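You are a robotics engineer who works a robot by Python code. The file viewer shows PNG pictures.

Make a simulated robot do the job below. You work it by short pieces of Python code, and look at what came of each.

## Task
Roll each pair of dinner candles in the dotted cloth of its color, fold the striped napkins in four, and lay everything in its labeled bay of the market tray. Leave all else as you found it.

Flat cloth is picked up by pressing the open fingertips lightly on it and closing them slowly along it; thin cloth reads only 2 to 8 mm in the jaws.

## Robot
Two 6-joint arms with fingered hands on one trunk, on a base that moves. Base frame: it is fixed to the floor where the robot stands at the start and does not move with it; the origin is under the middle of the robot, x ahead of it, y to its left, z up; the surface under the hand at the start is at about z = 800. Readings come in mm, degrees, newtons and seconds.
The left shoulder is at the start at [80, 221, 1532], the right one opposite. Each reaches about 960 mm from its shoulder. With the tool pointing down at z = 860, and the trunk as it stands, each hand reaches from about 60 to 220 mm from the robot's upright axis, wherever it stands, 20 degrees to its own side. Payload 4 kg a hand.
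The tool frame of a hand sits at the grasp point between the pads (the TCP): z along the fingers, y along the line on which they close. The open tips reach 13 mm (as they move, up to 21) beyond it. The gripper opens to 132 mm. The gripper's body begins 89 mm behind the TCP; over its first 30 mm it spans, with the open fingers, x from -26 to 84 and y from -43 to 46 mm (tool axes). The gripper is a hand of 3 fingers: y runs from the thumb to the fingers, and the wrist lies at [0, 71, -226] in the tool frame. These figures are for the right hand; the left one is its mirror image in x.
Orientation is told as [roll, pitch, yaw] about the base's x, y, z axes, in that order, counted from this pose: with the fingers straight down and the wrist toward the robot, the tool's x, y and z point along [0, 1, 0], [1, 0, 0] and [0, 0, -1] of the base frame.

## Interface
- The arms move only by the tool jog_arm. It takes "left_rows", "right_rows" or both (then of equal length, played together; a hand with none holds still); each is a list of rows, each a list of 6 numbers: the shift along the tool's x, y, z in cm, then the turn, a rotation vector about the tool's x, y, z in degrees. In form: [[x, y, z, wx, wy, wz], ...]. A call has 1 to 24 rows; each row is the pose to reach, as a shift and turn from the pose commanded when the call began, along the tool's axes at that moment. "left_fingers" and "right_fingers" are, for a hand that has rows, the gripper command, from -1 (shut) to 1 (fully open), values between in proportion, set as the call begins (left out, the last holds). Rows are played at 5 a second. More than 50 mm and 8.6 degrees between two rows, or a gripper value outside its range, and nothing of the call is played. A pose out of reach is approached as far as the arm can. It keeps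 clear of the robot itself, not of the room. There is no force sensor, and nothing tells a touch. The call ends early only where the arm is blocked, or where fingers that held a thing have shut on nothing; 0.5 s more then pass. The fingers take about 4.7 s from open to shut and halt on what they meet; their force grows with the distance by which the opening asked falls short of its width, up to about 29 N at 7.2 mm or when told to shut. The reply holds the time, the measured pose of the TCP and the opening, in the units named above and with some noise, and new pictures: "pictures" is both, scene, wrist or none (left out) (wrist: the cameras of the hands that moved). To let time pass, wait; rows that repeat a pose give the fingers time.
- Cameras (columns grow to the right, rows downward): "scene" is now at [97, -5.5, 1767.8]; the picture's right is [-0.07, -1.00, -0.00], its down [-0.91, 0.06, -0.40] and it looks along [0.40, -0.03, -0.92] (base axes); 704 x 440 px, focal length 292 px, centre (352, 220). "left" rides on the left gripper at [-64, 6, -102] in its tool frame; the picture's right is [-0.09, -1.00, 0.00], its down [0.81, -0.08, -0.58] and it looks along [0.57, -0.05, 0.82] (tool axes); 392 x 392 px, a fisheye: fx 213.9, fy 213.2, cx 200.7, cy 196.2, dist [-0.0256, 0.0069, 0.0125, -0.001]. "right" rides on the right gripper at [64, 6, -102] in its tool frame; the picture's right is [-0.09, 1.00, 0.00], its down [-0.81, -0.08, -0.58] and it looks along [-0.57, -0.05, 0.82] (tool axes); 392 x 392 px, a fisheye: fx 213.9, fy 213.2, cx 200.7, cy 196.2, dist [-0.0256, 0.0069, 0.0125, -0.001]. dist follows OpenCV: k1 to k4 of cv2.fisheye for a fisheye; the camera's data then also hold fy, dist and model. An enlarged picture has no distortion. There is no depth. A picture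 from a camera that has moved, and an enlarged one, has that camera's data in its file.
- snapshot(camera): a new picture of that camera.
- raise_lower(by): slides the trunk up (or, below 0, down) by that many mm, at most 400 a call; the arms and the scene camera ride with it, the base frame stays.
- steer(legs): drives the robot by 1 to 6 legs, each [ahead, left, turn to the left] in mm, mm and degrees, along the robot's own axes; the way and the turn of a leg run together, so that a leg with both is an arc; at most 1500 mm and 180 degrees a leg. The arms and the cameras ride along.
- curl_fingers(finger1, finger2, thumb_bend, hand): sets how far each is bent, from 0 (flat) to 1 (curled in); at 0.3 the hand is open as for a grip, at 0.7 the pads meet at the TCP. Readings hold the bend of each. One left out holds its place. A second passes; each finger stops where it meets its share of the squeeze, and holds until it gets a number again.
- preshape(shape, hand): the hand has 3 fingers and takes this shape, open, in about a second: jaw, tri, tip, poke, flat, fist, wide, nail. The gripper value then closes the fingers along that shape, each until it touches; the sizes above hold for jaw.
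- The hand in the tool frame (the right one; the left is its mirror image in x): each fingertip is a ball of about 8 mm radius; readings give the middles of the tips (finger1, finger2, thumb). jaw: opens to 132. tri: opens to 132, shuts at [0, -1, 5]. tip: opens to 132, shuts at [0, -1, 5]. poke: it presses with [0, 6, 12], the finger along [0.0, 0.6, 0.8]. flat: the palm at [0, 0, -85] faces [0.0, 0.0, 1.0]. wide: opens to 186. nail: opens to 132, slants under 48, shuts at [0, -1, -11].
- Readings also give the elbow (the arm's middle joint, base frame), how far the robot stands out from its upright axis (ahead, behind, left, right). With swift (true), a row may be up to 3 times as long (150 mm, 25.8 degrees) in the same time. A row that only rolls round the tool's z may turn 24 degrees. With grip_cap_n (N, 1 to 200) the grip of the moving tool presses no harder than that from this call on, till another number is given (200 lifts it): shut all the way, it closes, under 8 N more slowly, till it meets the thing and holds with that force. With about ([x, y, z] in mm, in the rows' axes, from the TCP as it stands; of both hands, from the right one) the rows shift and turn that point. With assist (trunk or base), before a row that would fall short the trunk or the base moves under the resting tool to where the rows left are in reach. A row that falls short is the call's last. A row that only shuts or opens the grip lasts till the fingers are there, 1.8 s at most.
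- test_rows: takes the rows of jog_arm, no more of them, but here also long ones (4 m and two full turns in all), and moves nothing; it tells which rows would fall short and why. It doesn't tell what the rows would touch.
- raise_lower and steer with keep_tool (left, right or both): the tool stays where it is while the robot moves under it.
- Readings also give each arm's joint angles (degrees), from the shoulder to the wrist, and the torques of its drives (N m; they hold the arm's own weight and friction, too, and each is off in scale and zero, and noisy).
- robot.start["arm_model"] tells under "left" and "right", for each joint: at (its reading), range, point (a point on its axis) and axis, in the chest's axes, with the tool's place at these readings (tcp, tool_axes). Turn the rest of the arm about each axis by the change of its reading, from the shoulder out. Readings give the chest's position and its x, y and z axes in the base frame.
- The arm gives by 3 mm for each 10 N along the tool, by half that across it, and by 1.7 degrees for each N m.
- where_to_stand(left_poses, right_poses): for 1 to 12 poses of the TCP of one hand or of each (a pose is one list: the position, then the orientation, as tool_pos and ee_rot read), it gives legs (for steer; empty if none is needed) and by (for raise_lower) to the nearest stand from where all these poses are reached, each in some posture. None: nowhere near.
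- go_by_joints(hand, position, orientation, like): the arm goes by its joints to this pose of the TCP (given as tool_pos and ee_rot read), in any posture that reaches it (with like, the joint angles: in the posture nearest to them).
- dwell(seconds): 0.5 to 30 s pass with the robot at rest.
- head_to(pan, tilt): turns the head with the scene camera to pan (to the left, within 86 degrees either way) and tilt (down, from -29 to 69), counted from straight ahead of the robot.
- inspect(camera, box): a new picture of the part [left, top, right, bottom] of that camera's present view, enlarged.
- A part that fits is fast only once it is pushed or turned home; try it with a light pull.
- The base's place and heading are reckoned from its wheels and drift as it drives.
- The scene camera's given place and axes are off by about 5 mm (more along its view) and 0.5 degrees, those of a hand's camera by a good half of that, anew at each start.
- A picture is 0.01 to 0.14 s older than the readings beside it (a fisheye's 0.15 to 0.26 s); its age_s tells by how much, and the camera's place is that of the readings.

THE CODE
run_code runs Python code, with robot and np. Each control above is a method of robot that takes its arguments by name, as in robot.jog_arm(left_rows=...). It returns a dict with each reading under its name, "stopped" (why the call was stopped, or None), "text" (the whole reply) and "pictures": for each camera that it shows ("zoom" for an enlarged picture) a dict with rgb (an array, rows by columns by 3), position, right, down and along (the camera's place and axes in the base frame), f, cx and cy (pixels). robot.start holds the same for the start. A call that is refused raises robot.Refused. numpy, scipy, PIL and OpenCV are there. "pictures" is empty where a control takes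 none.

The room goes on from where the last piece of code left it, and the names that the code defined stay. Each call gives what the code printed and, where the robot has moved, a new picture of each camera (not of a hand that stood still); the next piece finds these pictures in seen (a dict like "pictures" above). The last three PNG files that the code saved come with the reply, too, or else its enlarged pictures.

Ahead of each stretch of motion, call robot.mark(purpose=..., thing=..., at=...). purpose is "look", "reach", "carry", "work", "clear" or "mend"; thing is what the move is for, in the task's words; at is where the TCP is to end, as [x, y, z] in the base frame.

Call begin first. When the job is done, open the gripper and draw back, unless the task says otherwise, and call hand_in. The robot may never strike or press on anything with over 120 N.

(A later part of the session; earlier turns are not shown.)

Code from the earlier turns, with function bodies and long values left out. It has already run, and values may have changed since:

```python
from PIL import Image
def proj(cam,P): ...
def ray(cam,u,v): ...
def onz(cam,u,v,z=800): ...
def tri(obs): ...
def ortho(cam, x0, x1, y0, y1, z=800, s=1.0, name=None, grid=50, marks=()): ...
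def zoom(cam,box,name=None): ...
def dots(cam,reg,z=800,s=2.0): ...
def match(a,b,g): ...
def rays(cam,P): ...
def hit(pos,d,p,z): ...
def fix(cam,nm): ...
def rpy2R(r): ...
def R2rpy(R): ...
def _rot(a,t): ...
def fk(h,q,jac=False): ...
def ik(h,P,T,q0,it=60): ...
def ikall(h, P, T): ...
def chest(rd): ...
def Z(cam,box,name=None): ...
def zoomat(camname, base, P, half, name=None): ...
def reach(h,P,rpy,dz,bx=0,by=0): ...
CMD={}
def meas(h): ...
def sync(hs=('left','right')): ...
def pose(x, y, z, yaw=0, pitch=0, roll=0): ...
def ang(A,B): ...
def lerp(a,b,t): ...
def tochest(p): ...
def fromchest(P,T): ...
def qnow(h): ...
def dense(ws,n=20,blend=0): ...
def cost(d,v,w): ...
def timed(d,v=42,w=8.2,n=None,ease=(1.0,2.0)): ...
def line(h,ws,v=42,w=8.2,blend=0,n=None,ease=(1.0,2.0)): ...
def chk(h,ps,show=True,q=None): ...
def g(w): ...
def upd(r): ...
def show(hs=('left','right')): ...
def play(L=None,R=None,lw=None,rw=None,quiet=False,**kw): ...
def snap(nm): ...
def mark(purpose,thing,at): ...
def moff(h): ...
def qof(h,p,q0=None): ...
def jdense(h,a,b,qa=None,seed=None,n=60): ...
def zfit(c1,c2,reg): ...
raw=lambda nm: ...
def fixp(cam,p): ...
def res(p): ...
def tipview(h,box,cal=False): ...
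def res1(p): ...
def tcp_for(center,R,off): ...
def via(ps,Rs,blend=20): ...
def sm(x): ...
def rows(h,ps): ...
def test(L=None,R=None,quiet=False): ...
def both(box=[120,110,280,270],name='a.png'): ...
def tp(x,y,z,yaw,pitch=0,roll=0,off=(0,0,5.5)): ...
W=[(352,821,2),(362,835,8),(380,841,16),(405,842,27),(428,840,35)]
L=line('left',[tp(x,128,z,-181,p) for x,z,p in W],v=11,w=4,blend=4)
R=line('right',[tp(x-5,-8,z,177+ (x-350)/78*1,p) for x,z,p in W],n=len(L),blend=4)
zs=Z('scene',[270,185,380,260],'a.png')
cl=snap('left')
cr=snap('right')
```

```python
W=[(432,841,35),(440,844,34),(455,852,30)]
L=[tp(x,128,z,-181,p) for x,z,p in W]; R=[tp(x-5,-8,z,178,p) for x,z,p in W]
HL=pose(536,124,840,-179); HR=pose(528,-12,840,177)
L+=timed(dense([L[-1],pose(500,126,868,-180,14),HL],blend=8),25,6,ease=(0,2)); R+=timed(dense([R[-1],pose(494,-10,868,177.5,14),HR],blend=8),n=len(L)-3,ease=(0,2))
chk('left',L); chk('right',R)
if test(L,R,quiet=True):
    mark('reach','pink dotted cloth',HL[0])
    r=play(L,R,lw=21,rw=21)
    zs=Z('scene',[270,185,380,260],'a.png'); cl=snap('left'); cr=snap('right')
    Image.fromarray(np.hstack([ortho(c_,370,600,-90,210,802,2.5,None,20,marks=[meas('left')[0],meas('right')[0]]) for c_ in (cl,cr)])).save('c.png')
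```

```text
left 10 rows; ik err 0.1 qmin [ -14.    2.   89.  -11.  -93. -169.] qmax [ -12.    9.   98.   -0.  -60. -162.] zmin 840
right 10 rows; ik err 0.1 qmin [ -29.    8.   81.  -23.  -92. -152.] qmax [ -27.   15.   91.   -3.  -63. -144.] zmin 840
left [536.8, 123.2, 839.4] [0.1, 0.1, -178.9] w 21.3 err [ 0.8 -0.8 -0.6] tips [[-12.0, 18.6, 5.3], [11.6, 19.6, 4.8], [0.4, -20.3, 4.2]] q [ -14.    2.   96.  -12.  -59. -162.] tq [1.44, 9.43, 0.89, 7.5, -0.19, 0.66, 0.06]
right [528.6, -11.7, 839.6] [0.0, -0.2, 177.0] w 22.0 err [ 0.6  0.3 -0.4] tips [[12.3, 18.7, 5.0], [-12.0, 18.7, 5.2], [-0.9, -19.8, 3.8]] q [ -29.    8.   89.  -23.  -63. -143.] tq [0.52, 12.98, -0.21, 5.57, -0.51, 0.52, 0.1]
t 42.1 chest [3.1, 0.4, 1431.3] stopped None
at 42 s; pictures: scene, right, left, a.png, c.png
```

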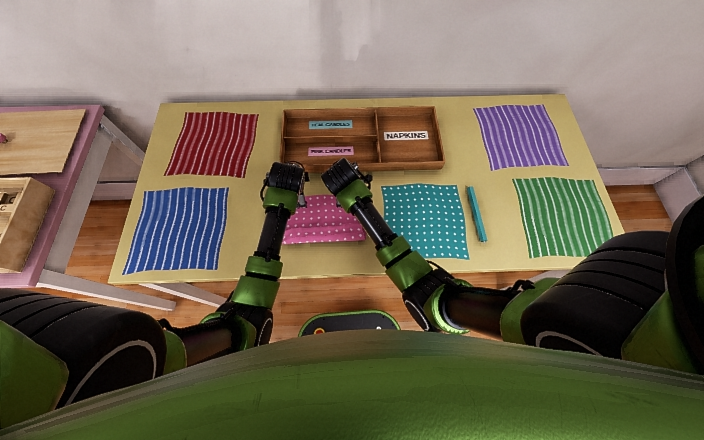

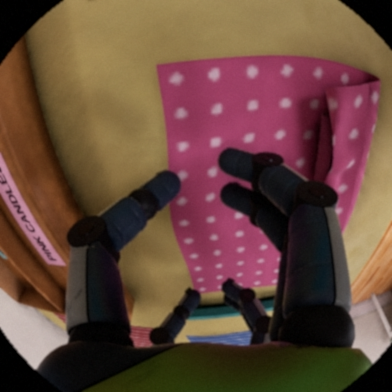

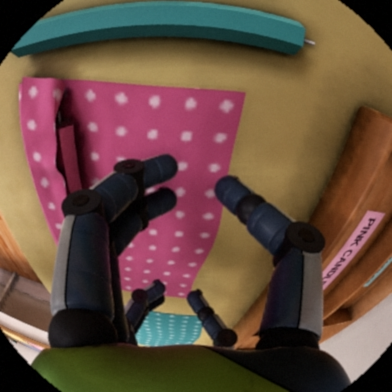

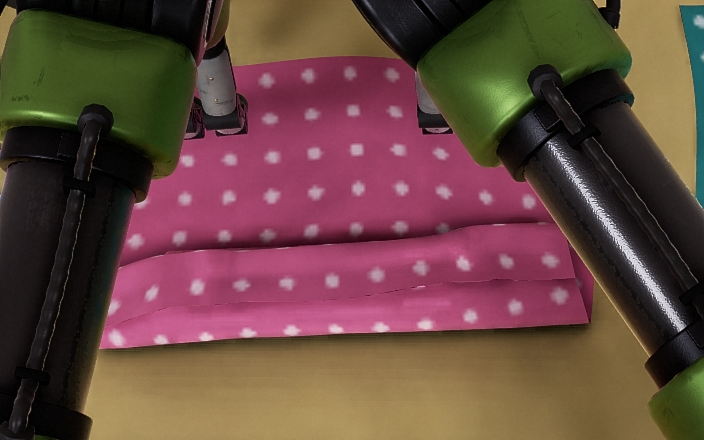

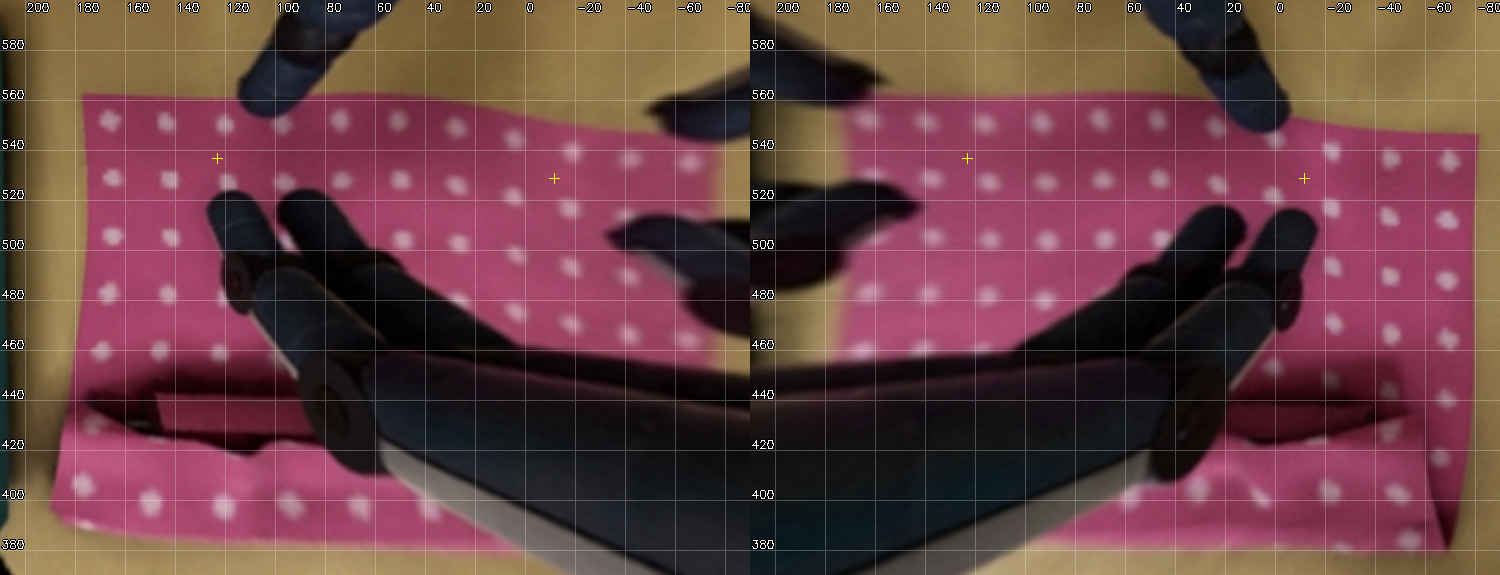

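```python
GL=pose(540.5,124,813,-179,1.5); GR=pose(531.5,-12,813,177,1.5)
L=line('left',[GL],v=14,ease=(.5,2)); R=line('right',[GR],n=len(L),ease=(.5,2))
mark('reach','pink dotted cloth',GL[0])
r=play(L,R)
both(name='b.png')
mark('work','pink dotted cloth',GL[0])
r=play([GL]*5,[GR]*5,lw=0,rw=0)
both();
```

```text
left [542.1, 124.0, 815.0] [0.1, -1.1, -178.9] w 21.3 err [1.6 0.  2. ] tips [[-12.0, 18.6, 5.3], [11.6, 19.6, 4.8], [0.8, -19.3, 4.8]] q [ -14.    4.   90.  -11.  -56. -162.] tq [0.15, 9.27, 0.41, 5.38, 0.16, 0.41, 0.02]
right [532.5, -11.2, 815.2] [0.0, -1.2, 177.1] w 22.2 err [1.  0.8 2.2] tips [[12.3, 18.7, 5.0], [-12.0, 18.7, 5.2], [0.2, -18.9, 4.0]] q [ -29.    9.   83.  -22.  -60. -142.] tq [1.25, 11.15, -0.18, 4.13, -0.32, -0.15, 0.01]
t 43.1 chest [2.3, 0.5, 1431.5] stopped None
left [542.0, 123.4, 815.1] [0.1, -1.5, -178.9] w 0.0 err [ 1.5 -0.6  2.1] tips [[-12.1, 1.9, 4.6], [11.6, 2.5, 6.3], [-0.1, -7.1, 3.9]] q [ -14.    4.   89.  -11.  -56. -162.] tq [1.22, 8.75, 1.15, 5.23, -0.65, 0.5, -0.21]
right [532.6, -10.7, 815.3] [-0.1, -1.3, 177.1] w 0.0 err [1.1 1.3 2.3] tips [[12.2, 2.2, 4.4], [-11.6, 3.1, 4.9], [-0.1, -6.7, 4.5]] q [ -29.    9.   83.  -22.  -60. -143.] tq [1.74, 10.87, -0.07, 4.16, -1.02, -0.15, -0.2]
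t 45.9 chest [1.5, 0.3, 1431.4] stopped None
at 46 s; pictures: scene, right, left, b.png, a.png
```

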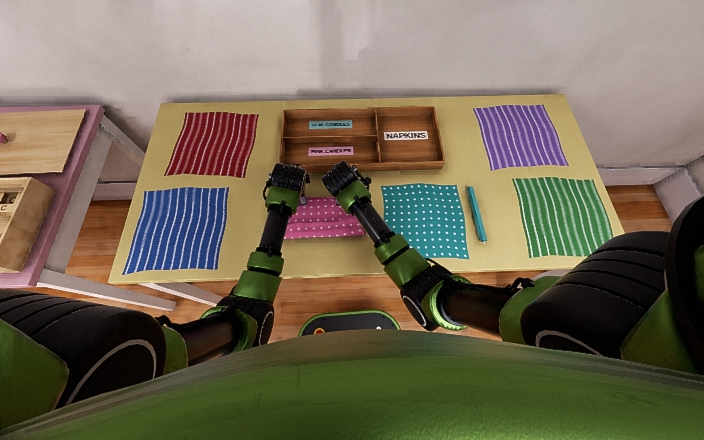

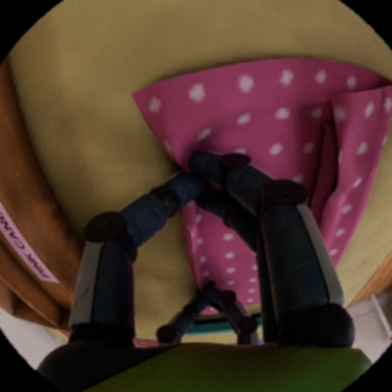

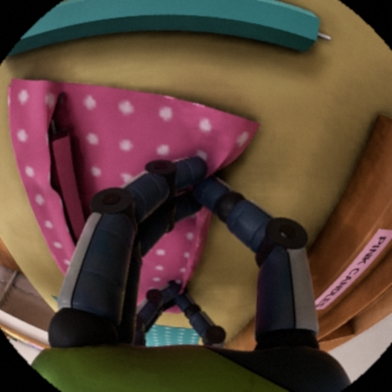

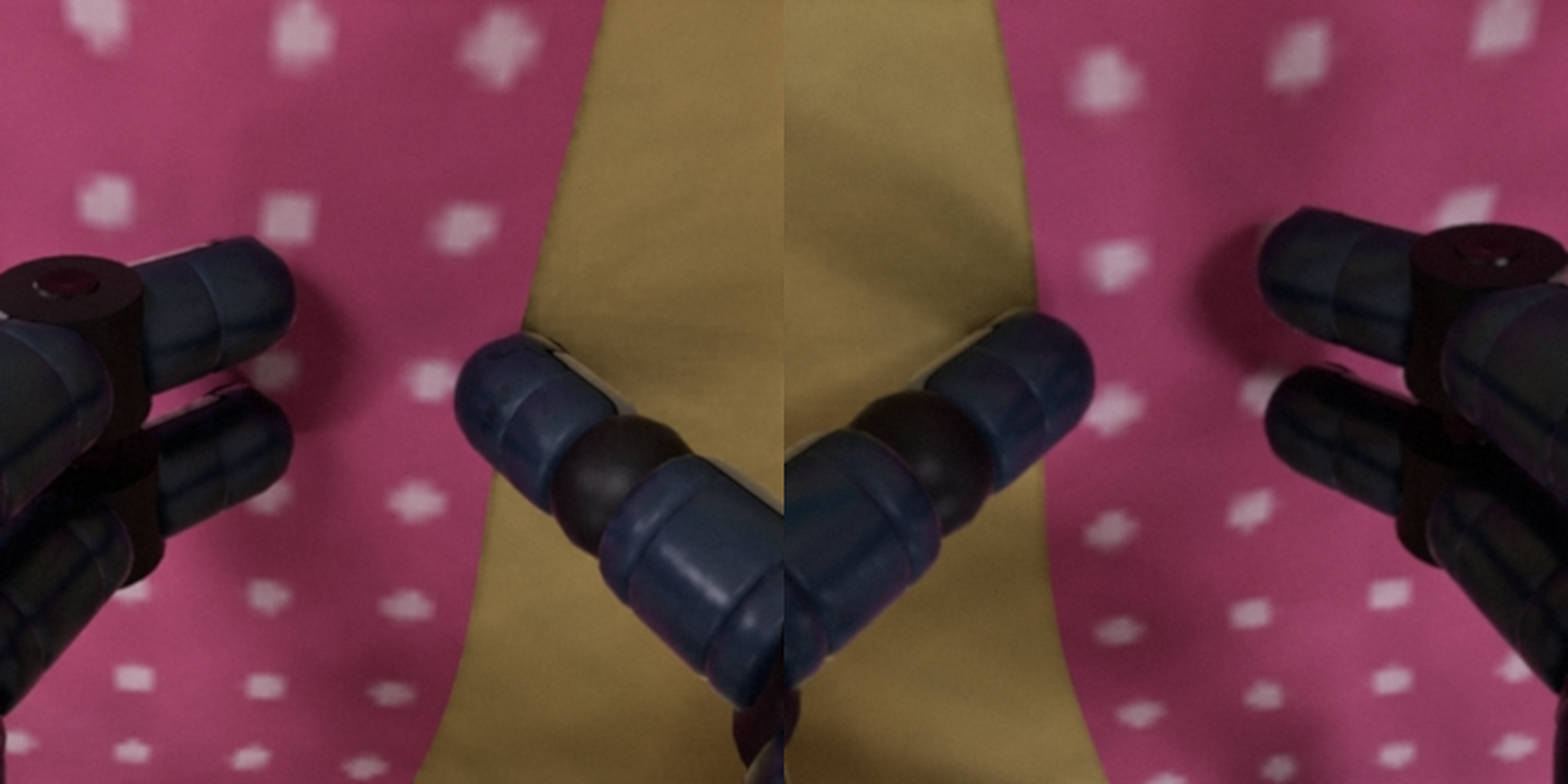

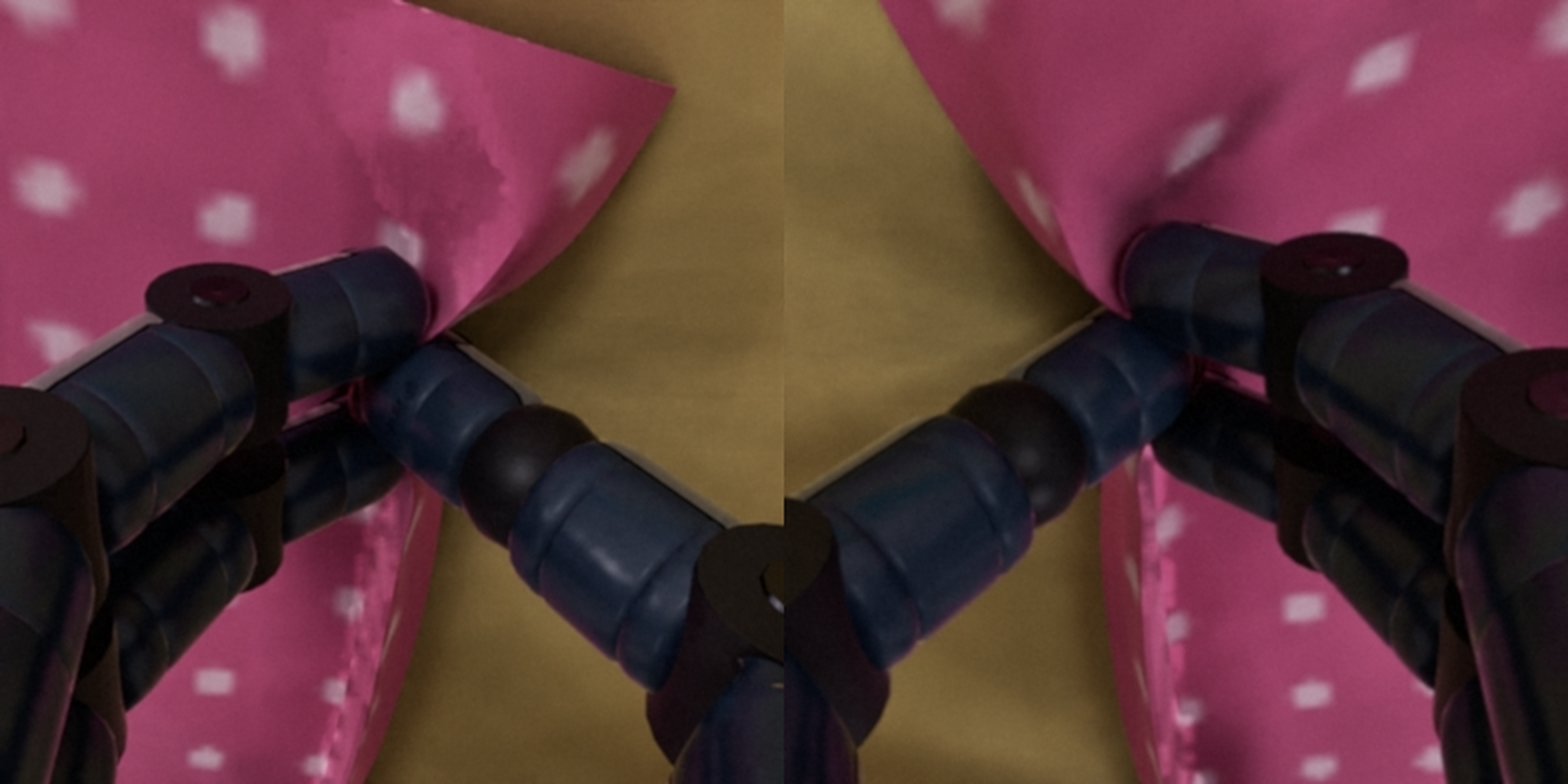

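```python
zs=Z('scene',[270,185,380,260]); cl=snap('left'); cr=snap('right')
ortho(zs,360,600,-90,210,815,3,'b.png',20)
Image.fromarray(np.hstack([ortho(c_,380,580,-90,210,812,2.5,None,20,marks=[meas('left')[0],meas('right')[0]]) for c_ in (cl,cr)])).save('c.png')
```

```text
at 46 s; pictures: b.png, c.png
```

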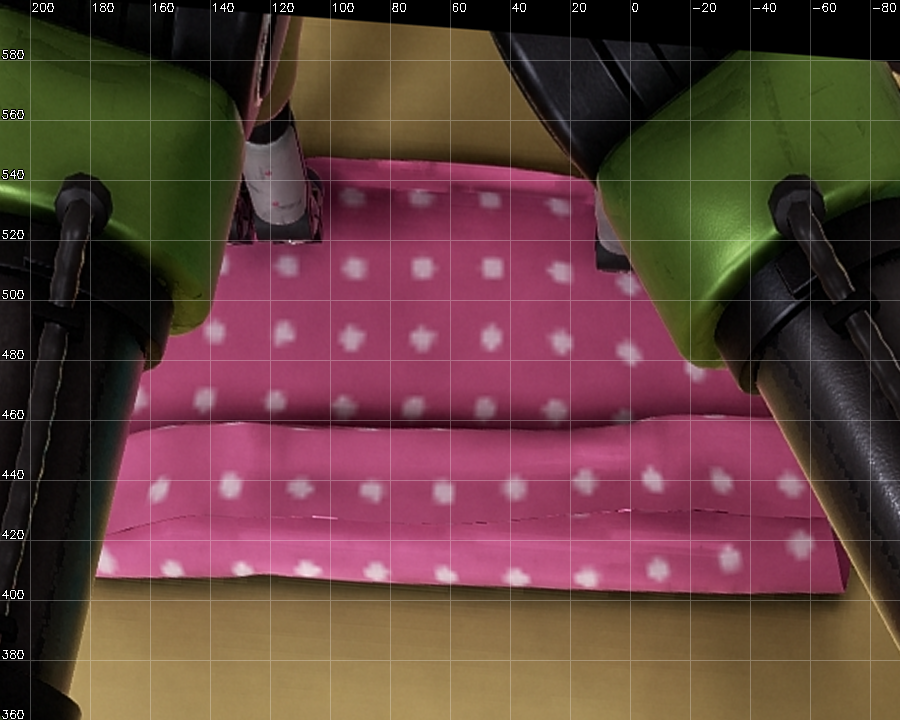

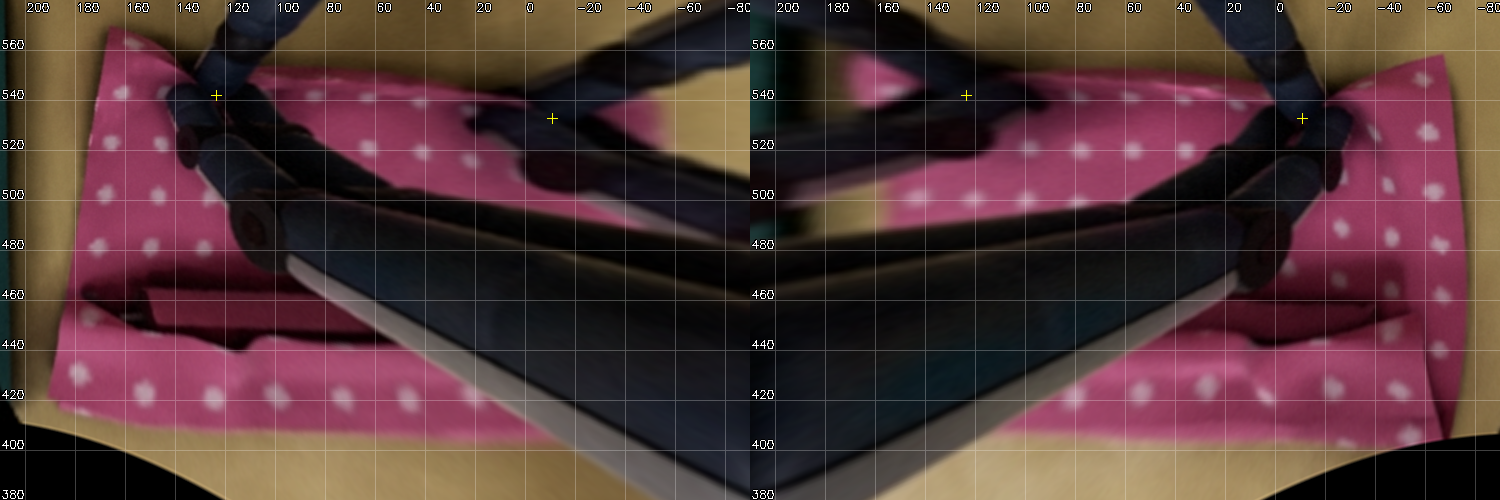

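```python
W=[(539,832,0),(521,865,-8),(491,886,-17),(455,890,-25),(420,879,-30),(397,856,-30),(389,834,-27),(386,821,-25)]
L=line('left',[tp(x,124+ (539-x)*.02,z,-179-(539-x)/153*2,p,off=(0,-2.4,5)) for x,z,p in W],v=17,w=5,blend=5)
R=line('right',[tp(x-9+(539-x)/153*8,-12+(539-x)*.02,z-5*np.sin(np.pi*(539-x)/153),177+(539-x)/153*1,p,off=(0,-2.2,5)) for x,z,p in W],n=len(L),blend=5)
chk('left',L); chk('right',R)
if test(L,R,quiet=True):
    mark('work','pink dotted cloth',L[-1][0])
    r=play(L,R)
    both([60,40,340,320]); zs=Z('scene',[270,185,380,270],'b.png')
```

```text
left 16 rows; ik err 0.3 qmin [ -34.  -32.   91.  -63.  -59. -162.] qmax [ -14.    3.  119.  -11.  -35. -109.] zmin 821
right 16 rows; ik err 0.2 qmin [ -57.  -19.   85.  -67.  -63. -143.] qmax [-29.   9. 111. -22. -57. -99.] zmin 822
left [382.4, 125.8, 824.1] [-0.5, 25.1, 178.8] w 0.0 err [ 0.7 -1.3 -0.4] tips [[-12.1, 1.9, 4.6], [11.6, 2.5, 6.3], [-0.3, -5.5, 3.2]] q [ -34.  -31.  112.  -59.  -35. -111.] tq [0.82, -1.31, 0.36, 6.78, -0.73, -0.32, -0.42]
right [381.4, -7.2, 825.9] [-1.3, 25.2, 177.7] w 0.0 err [0.5 1.7 1.3] tips [[12.2, 2.2, 4.4], [-12.1, 2.0, 6.2], [0.0, -6.2, 3.2]] q [-57. -18. 104. -64. -59. -99.] tq [1.31, 3.45, -0.3, 4.8, -1.3, -0.78, -0.17]
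t 49.6 chest [0.7, 0.3, 1431.4] stopped None
at 50 s; pictures: scene, right, left, a.png, b.png
```

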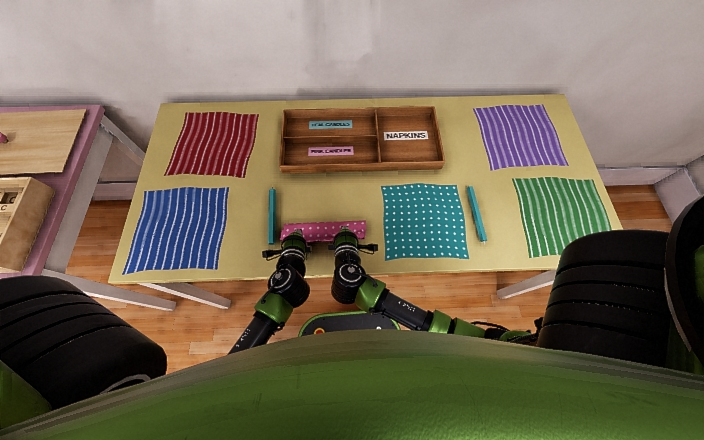

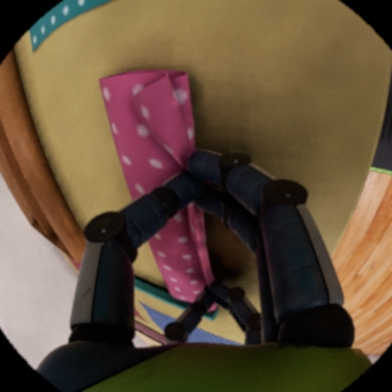

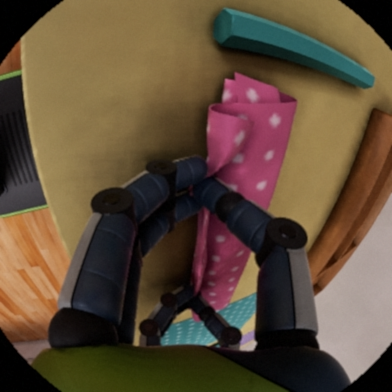

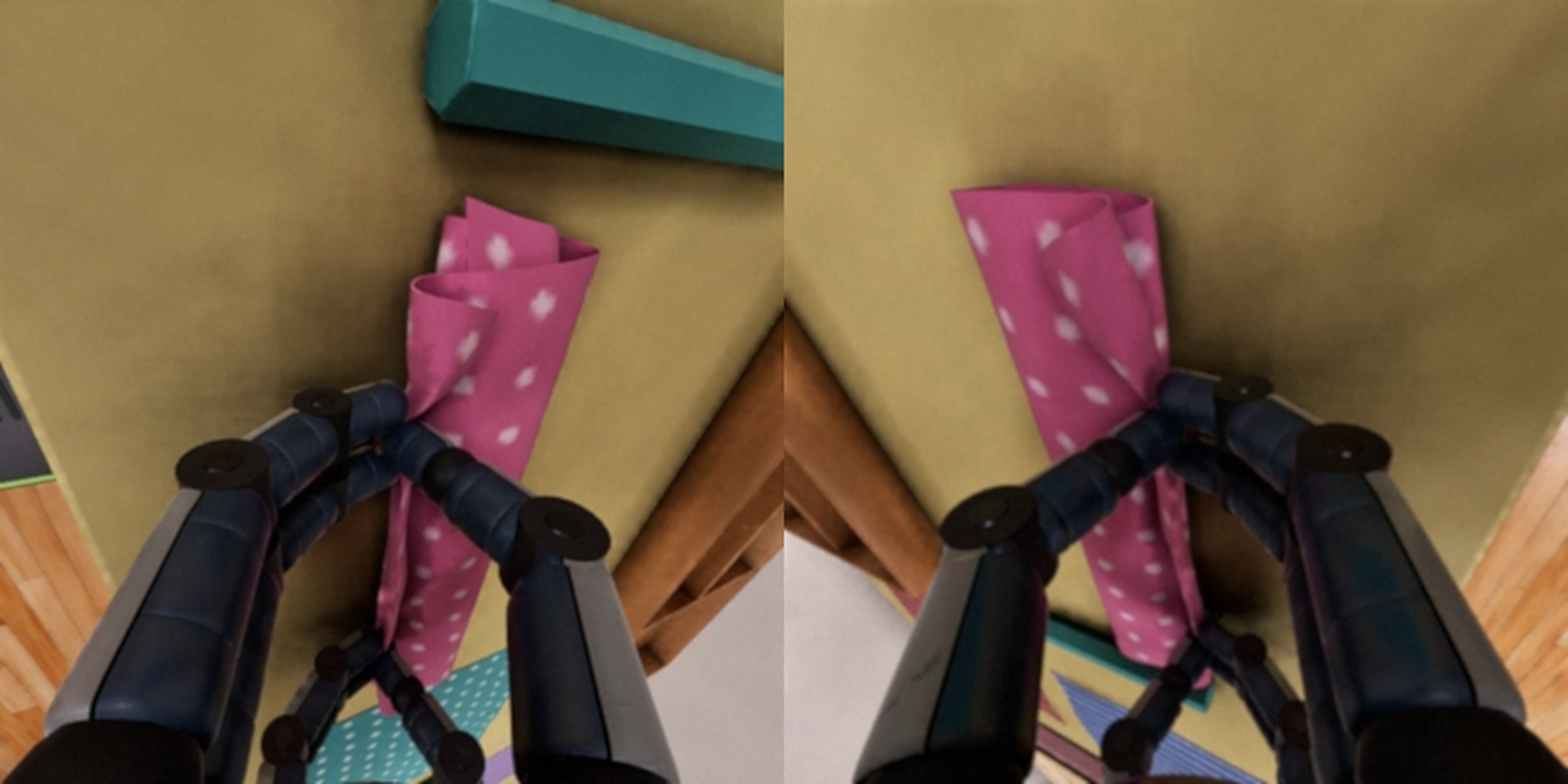

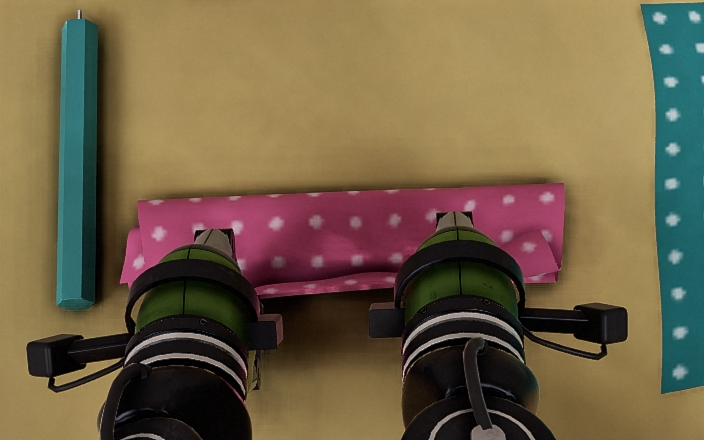

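```python
cl=snap('left'); cr=snap('right')
ortho(zs,340,500,-90,210,815,4,'a.png',20)
Image.fromarray(np.hstack([ortho(c_,340,500,-90,210,815,2.5,None,20,marks=[meas('left')[0],meas('right')[0]]) for c_ in (cl,cr)])).save('b.png')
both([165,60,275,170],'c.png');
```

```text
at 50 s; pictures: a.png, b.png, c.png
```

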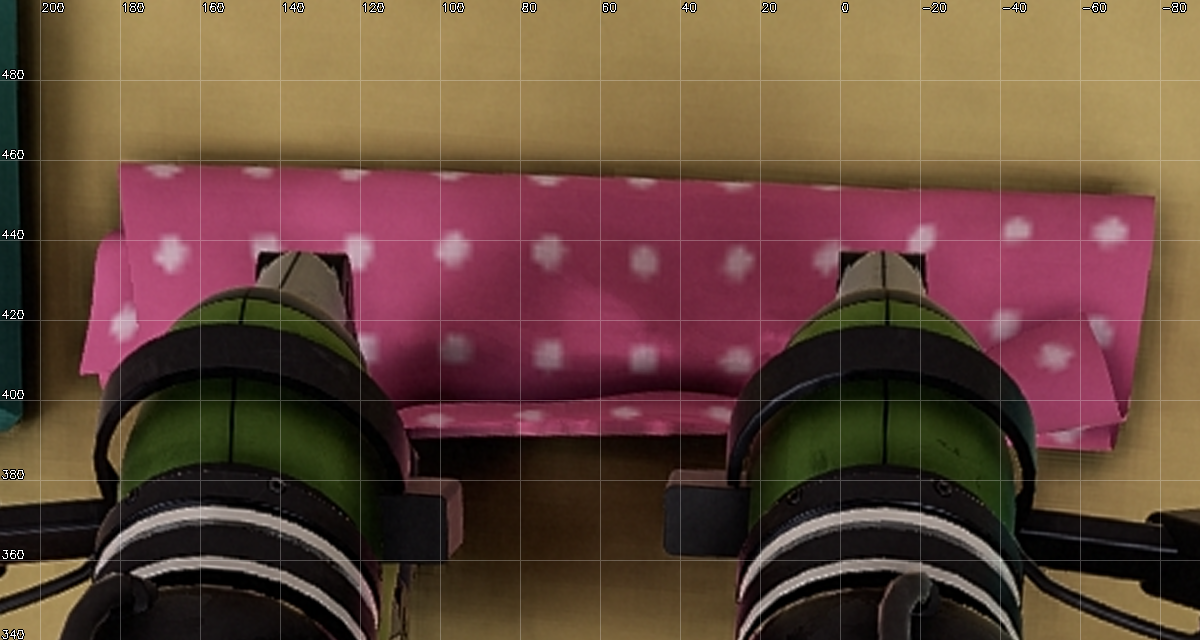

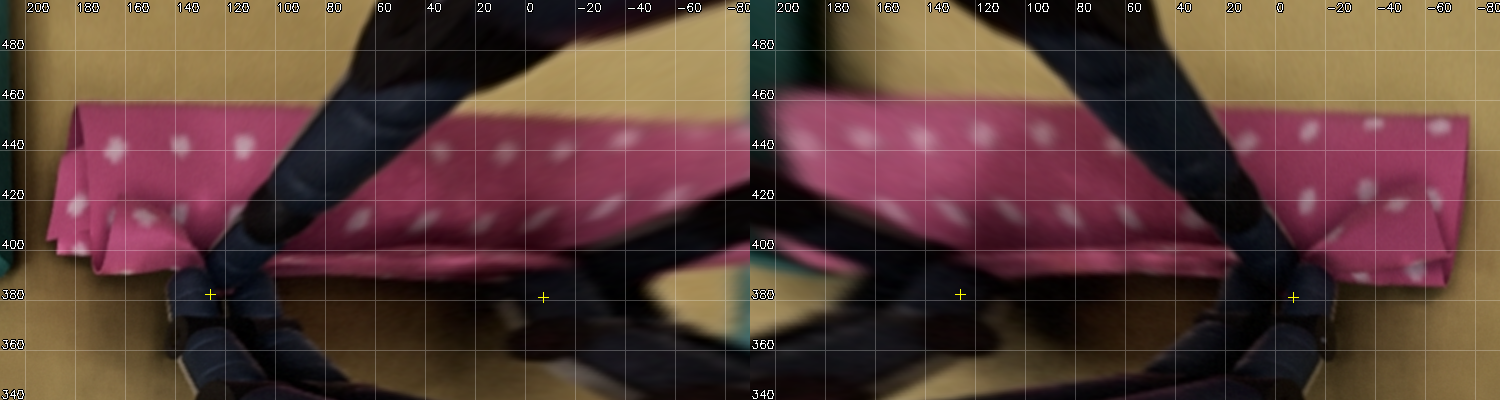

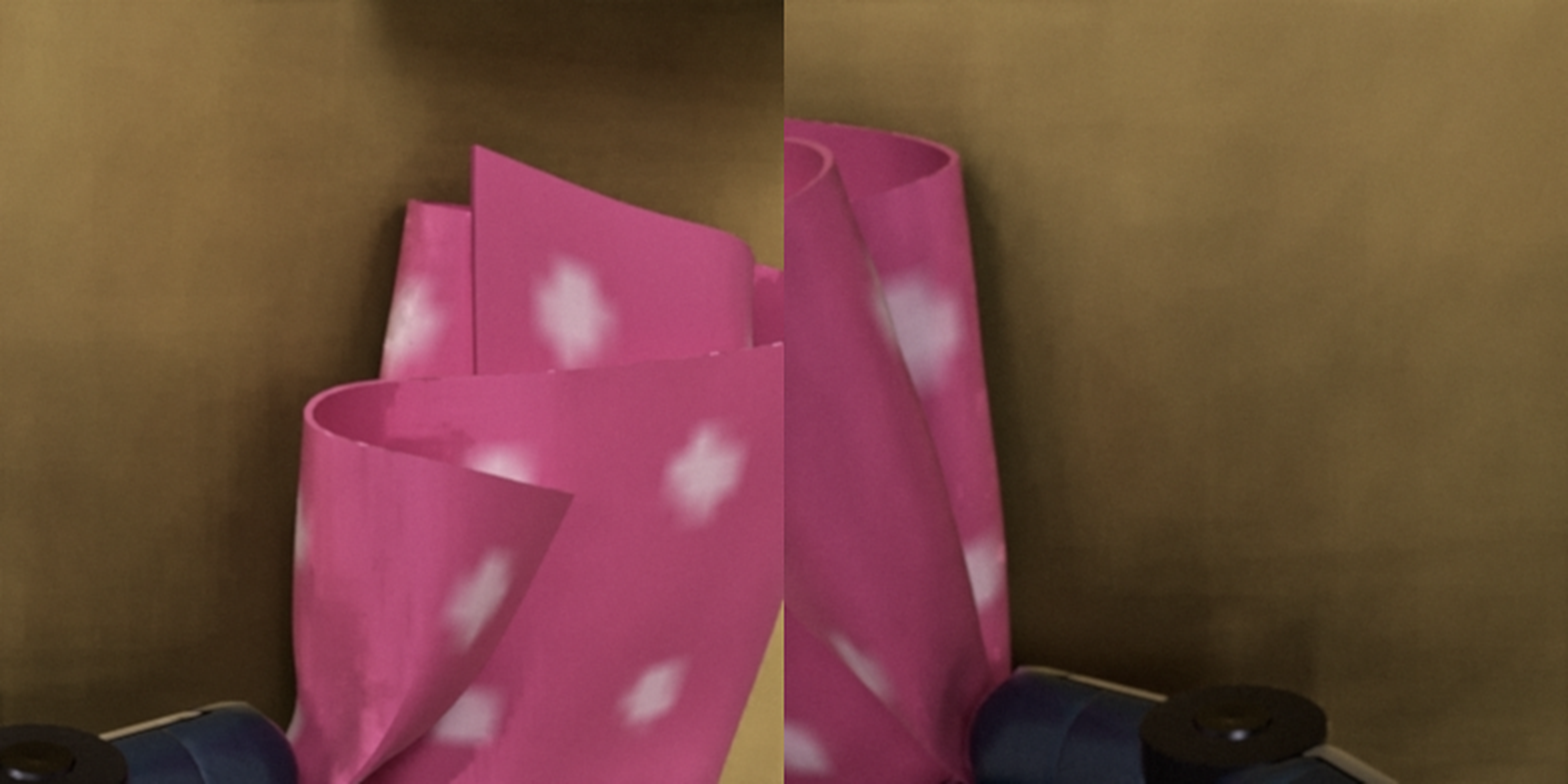

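```python
PLc,RLc=CMD['left']; PRc,RRc=CMD['right']
st=[[-2,0,1],[-5,0,2],[-9,0,4],[-13,0,10]]
L=[(PLc+s,RLc) for s in np.array(st)]; R=[(PRc+s,RRc) for s in np.array(st)]
mark('clear','pink dotted cloth',PLc+[-13,0,10])
r=play(L,R,lw=20,rw=20,quiet=True)
HL=pose(420,58,880,-182); HR=pose(400,-160,900,165)
R=line('right',[pose(368,-30,875,176,-15),HR],blend=10,v=35)
L=line('left',[pose(372,120,872,-181,-15),HL],blend=10,n=len(R)+1)
chk('left',L); chk('right',R)
if test(L,R,quiet=True):
    mark('reach','pink candle roll',HL[0])
    r=play(L,R,lw=76,rw=40)
    cl=Z('left',[90,40,330,280],'a.png'); cr=Z('right',[100,170,260,330],'b.png')
    Image.fromarray(np.hstack([cl['rgb'],cr['rgb']])).resize((1568,784),Image.LANCZOS).save('a.png')
    cl=snap('left'); ortho(cl,340,500,-90,210,815,4,'b.png',20); zs=Z('scene',[270,185,380,270],'c.png')
```

```text
left 8 rows; ik err 0.1 qmin [ -35.  -33.  115.  -53.  -70. -150.] qmax [ -31.  -10.  123.  -19.  -39. -118.] zmin 842
right 7 rows; ik err 0.2 qmin [ -56.  -20.  111.  -56.  -73. -148.] qmax [ -17.  -17.  124.  -21.  -63. -107.] zmin 849
left [420.7, 57.5, 879.3] [0.1, 0.1, 178.1] w 75.7 err [ 0.7 -0.5 -0.7] tips [[-12.2, 46.5, 5.1], [11.9, 44.9, 4.6], [-0.4, -46.7, 4.2]] q [ -31.  -10.  115.  -19.  -69. -150.] tq [1.29, 6.8, 0.68, 7.01, -0.26, 0.44, -0.08]
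right [400.7, -159.9, 899.2] [-0.5, -0.1, 165.1] w 39.1 err [ 0.7  0.1 -0.8] tips [[12.0, 28.2, 4.9], [-12.3, 28.5, 5.0], [0.0, -29.3, 4.2]] q [ -17.  -17.  124.  -21.  -72. -148.] tq [0.76, 4.37, -0.23, 5.55, -0.55, 0.52, 0.04]
t 53.1 chest [1.6, -0.3, 1431.3] stopped None
at 53 s; pictures: scene, right, left, a.png, b.png, c.png
```

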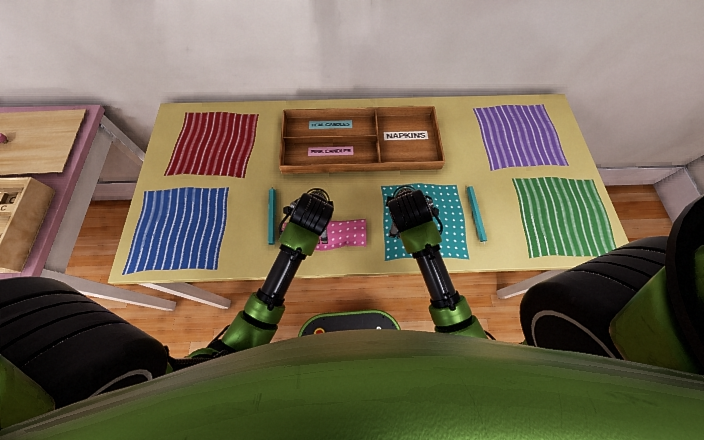

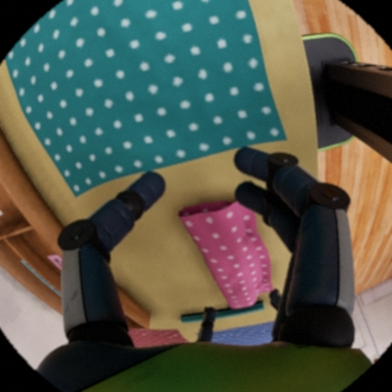

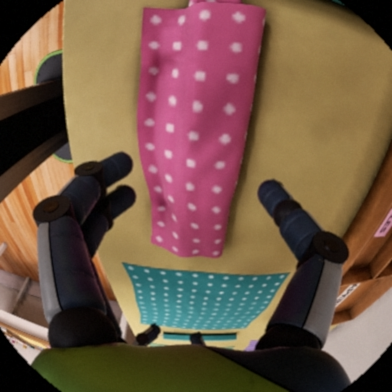

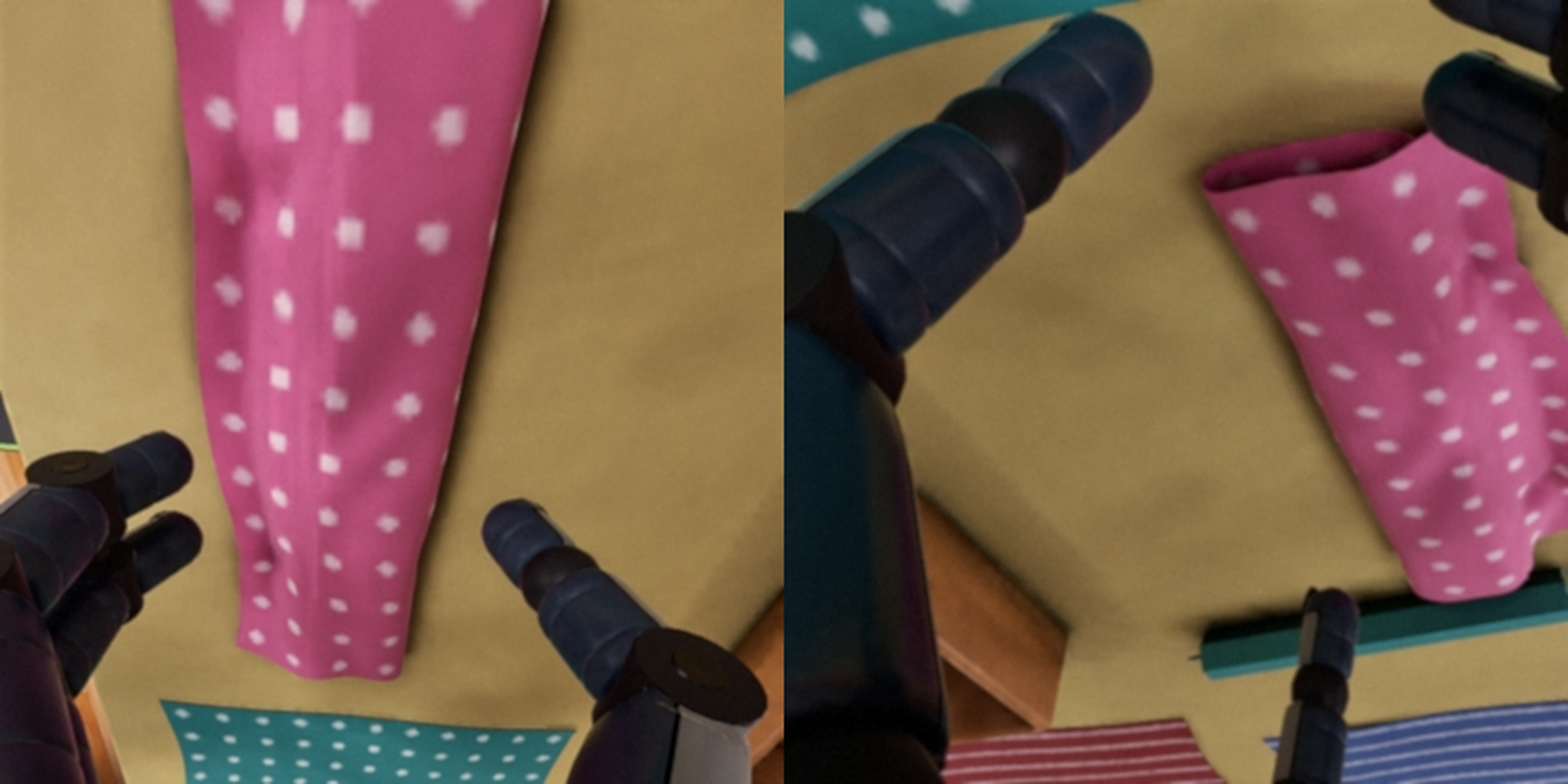

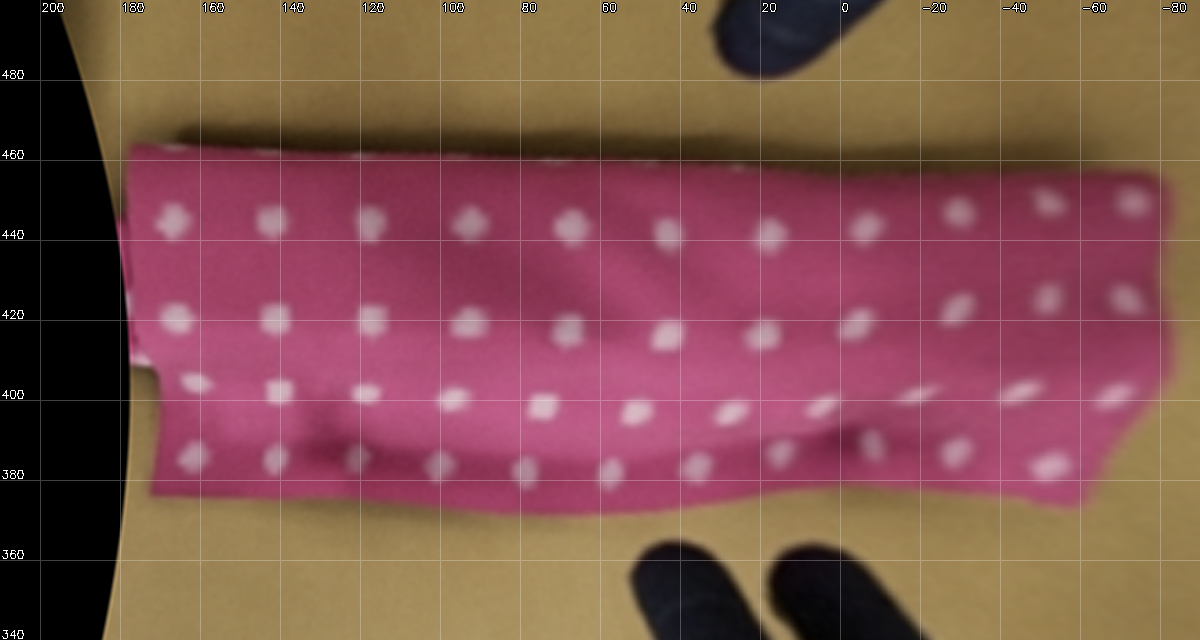

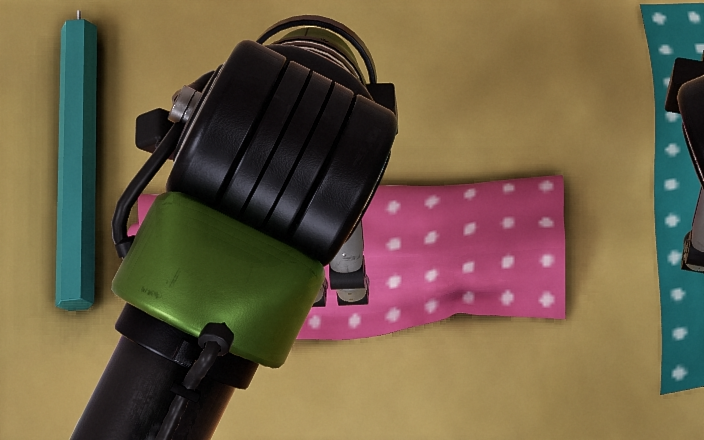

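```python
G=pose(430,57,818,-182)
L=line('left',[pose(430,57,850,-182),G],v=25,blend=4)
mark('reach','pink candle roll',G[0])
r=play(L,quiet=True)
a=Z('left',[90,60,310,280])
r=play([G],lw=0,grip_cap_n=10)
b=Z('left',[90,60,310,280])
Image.fromarray(np.hstack([a['rgb'],b['rgb']])).resize((1568,784),Image.LANCZOS).save('a.png')
cr=Z('right',[160,180,300,320]); Image.fromarray(cr['rgb']).resize((784,784),Image.LANCZOS).save('b.png')
```

```text
left [431.0, 56.3, 817.3] [0.1, 0.2, 178.1] w 36.1 err [ 1.  -0.7 -0.7] tips [[-11.9, 6.3, 5.5], [12.1, 7.1, 6.0], [0.4, -49.7, 3.3]] q [ -30.   -9.  104.  -21.  -59. -147.] tq [0.06, 5.99, 1.4, 6.51, -0.23, 0.51, 0.04]
t 58.9 chest [1.6, -0.3, 1431.3] stopped None
at 59 s; pictures: scene, left, a.png, b.png
```

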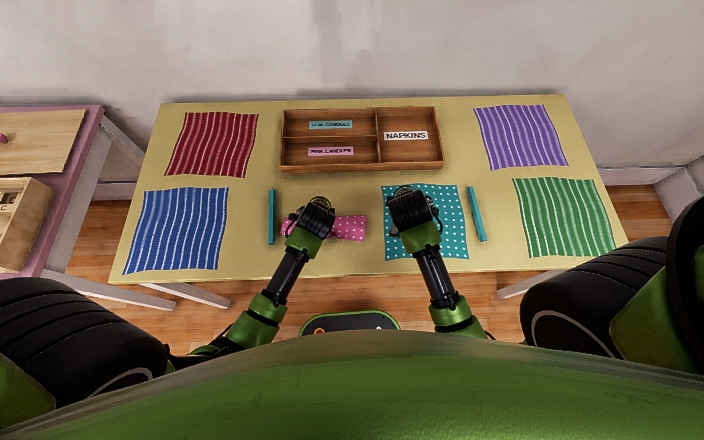

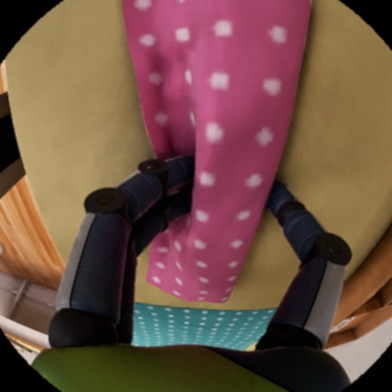

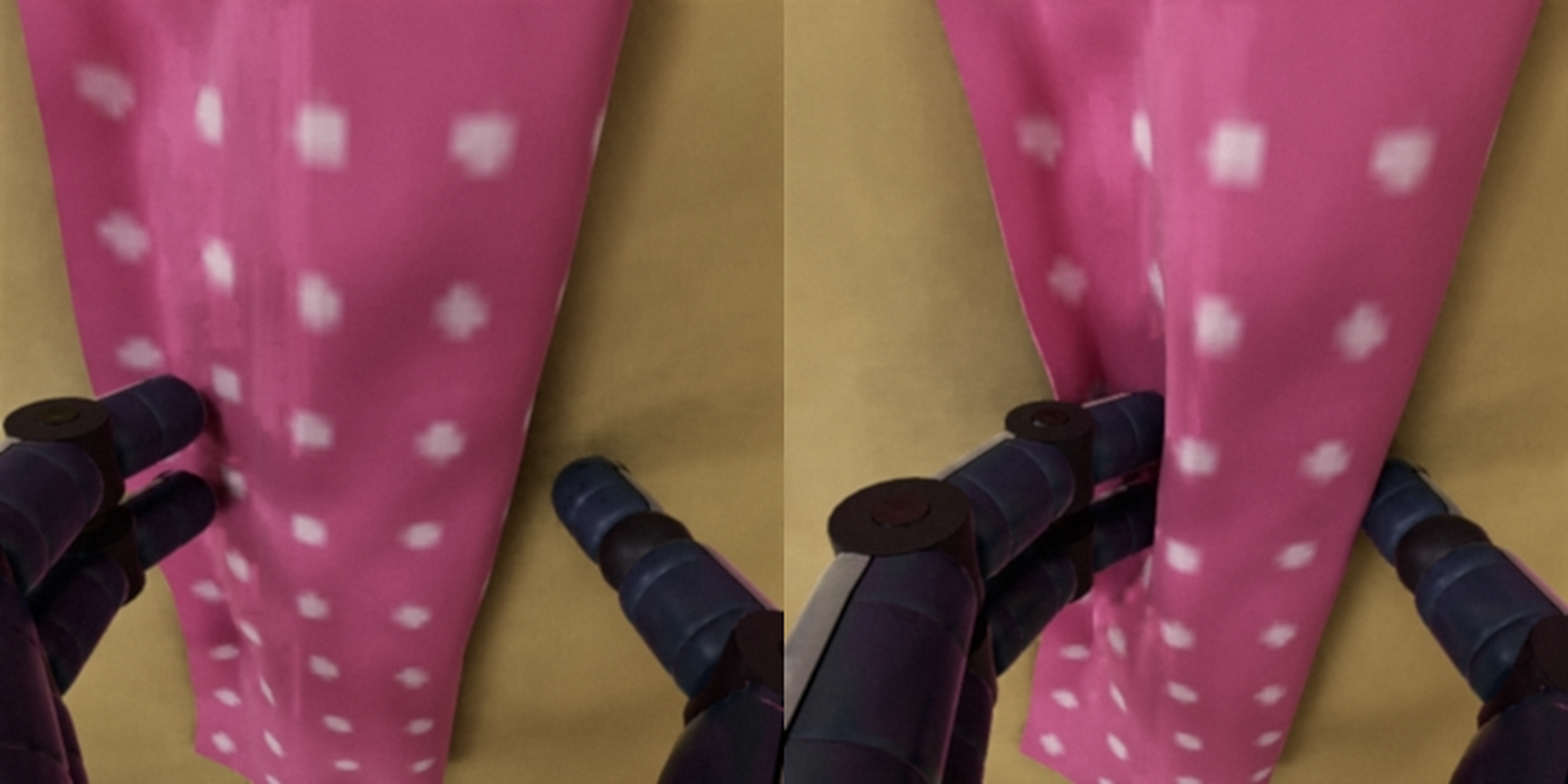

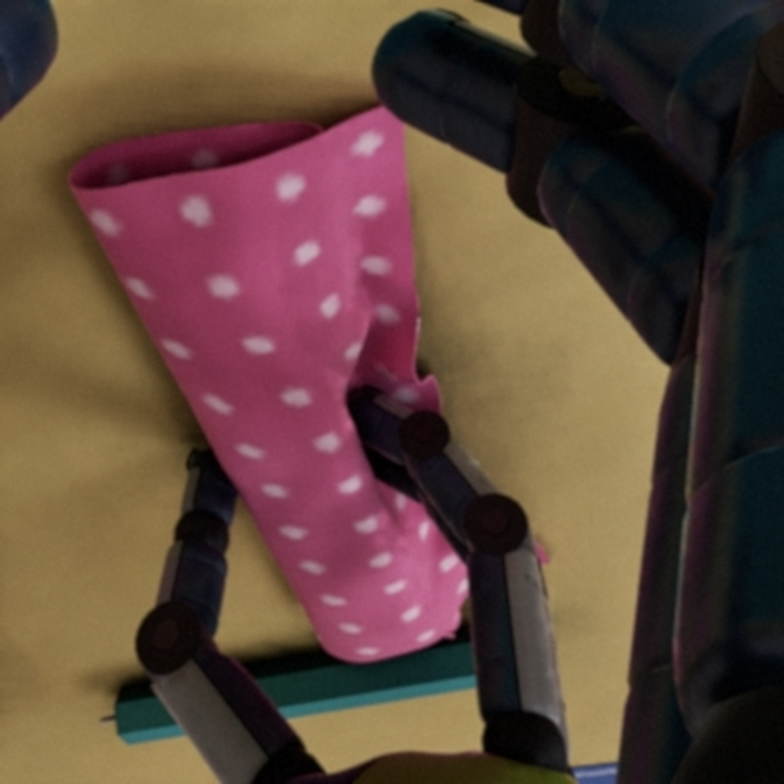

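```python
U=pose(424,57,858,-182)
mark('work','pink candle roll',U[0])
r=play(line('left',[U],v=10))
b=Z('left',[90,60,310,280]); cr=Z('right',[150,190,300,340])
Image.fromarray(np.hstack([b['rgb'],cr['rgb']])).resize((1568,784),Image.LANCZOS).save('a.png'); zs=Z('scene',[270,185,380,270],'c.png')
```

```text
left [425.4, 56.5, 857.0] [0.1, 0.1, 178.1] w 36.1 err [ 1.4 -0.5 -1. ] tips [[-11.9, 6.3, 5.5], [12.1, 7.1, 6.0], [0.4, -49.7, 3.3]] q [ -31.  -10.  111.  -20.  -66. -149.] tq [-0.07, 6.82, 0.71, 8.3, -0.25, 0.59, 0.04]
t 60.5 chest [1.7, -0.2, 1431.3] stopped None
at 61 s; pictures: scene, left, a.png, c.png
```

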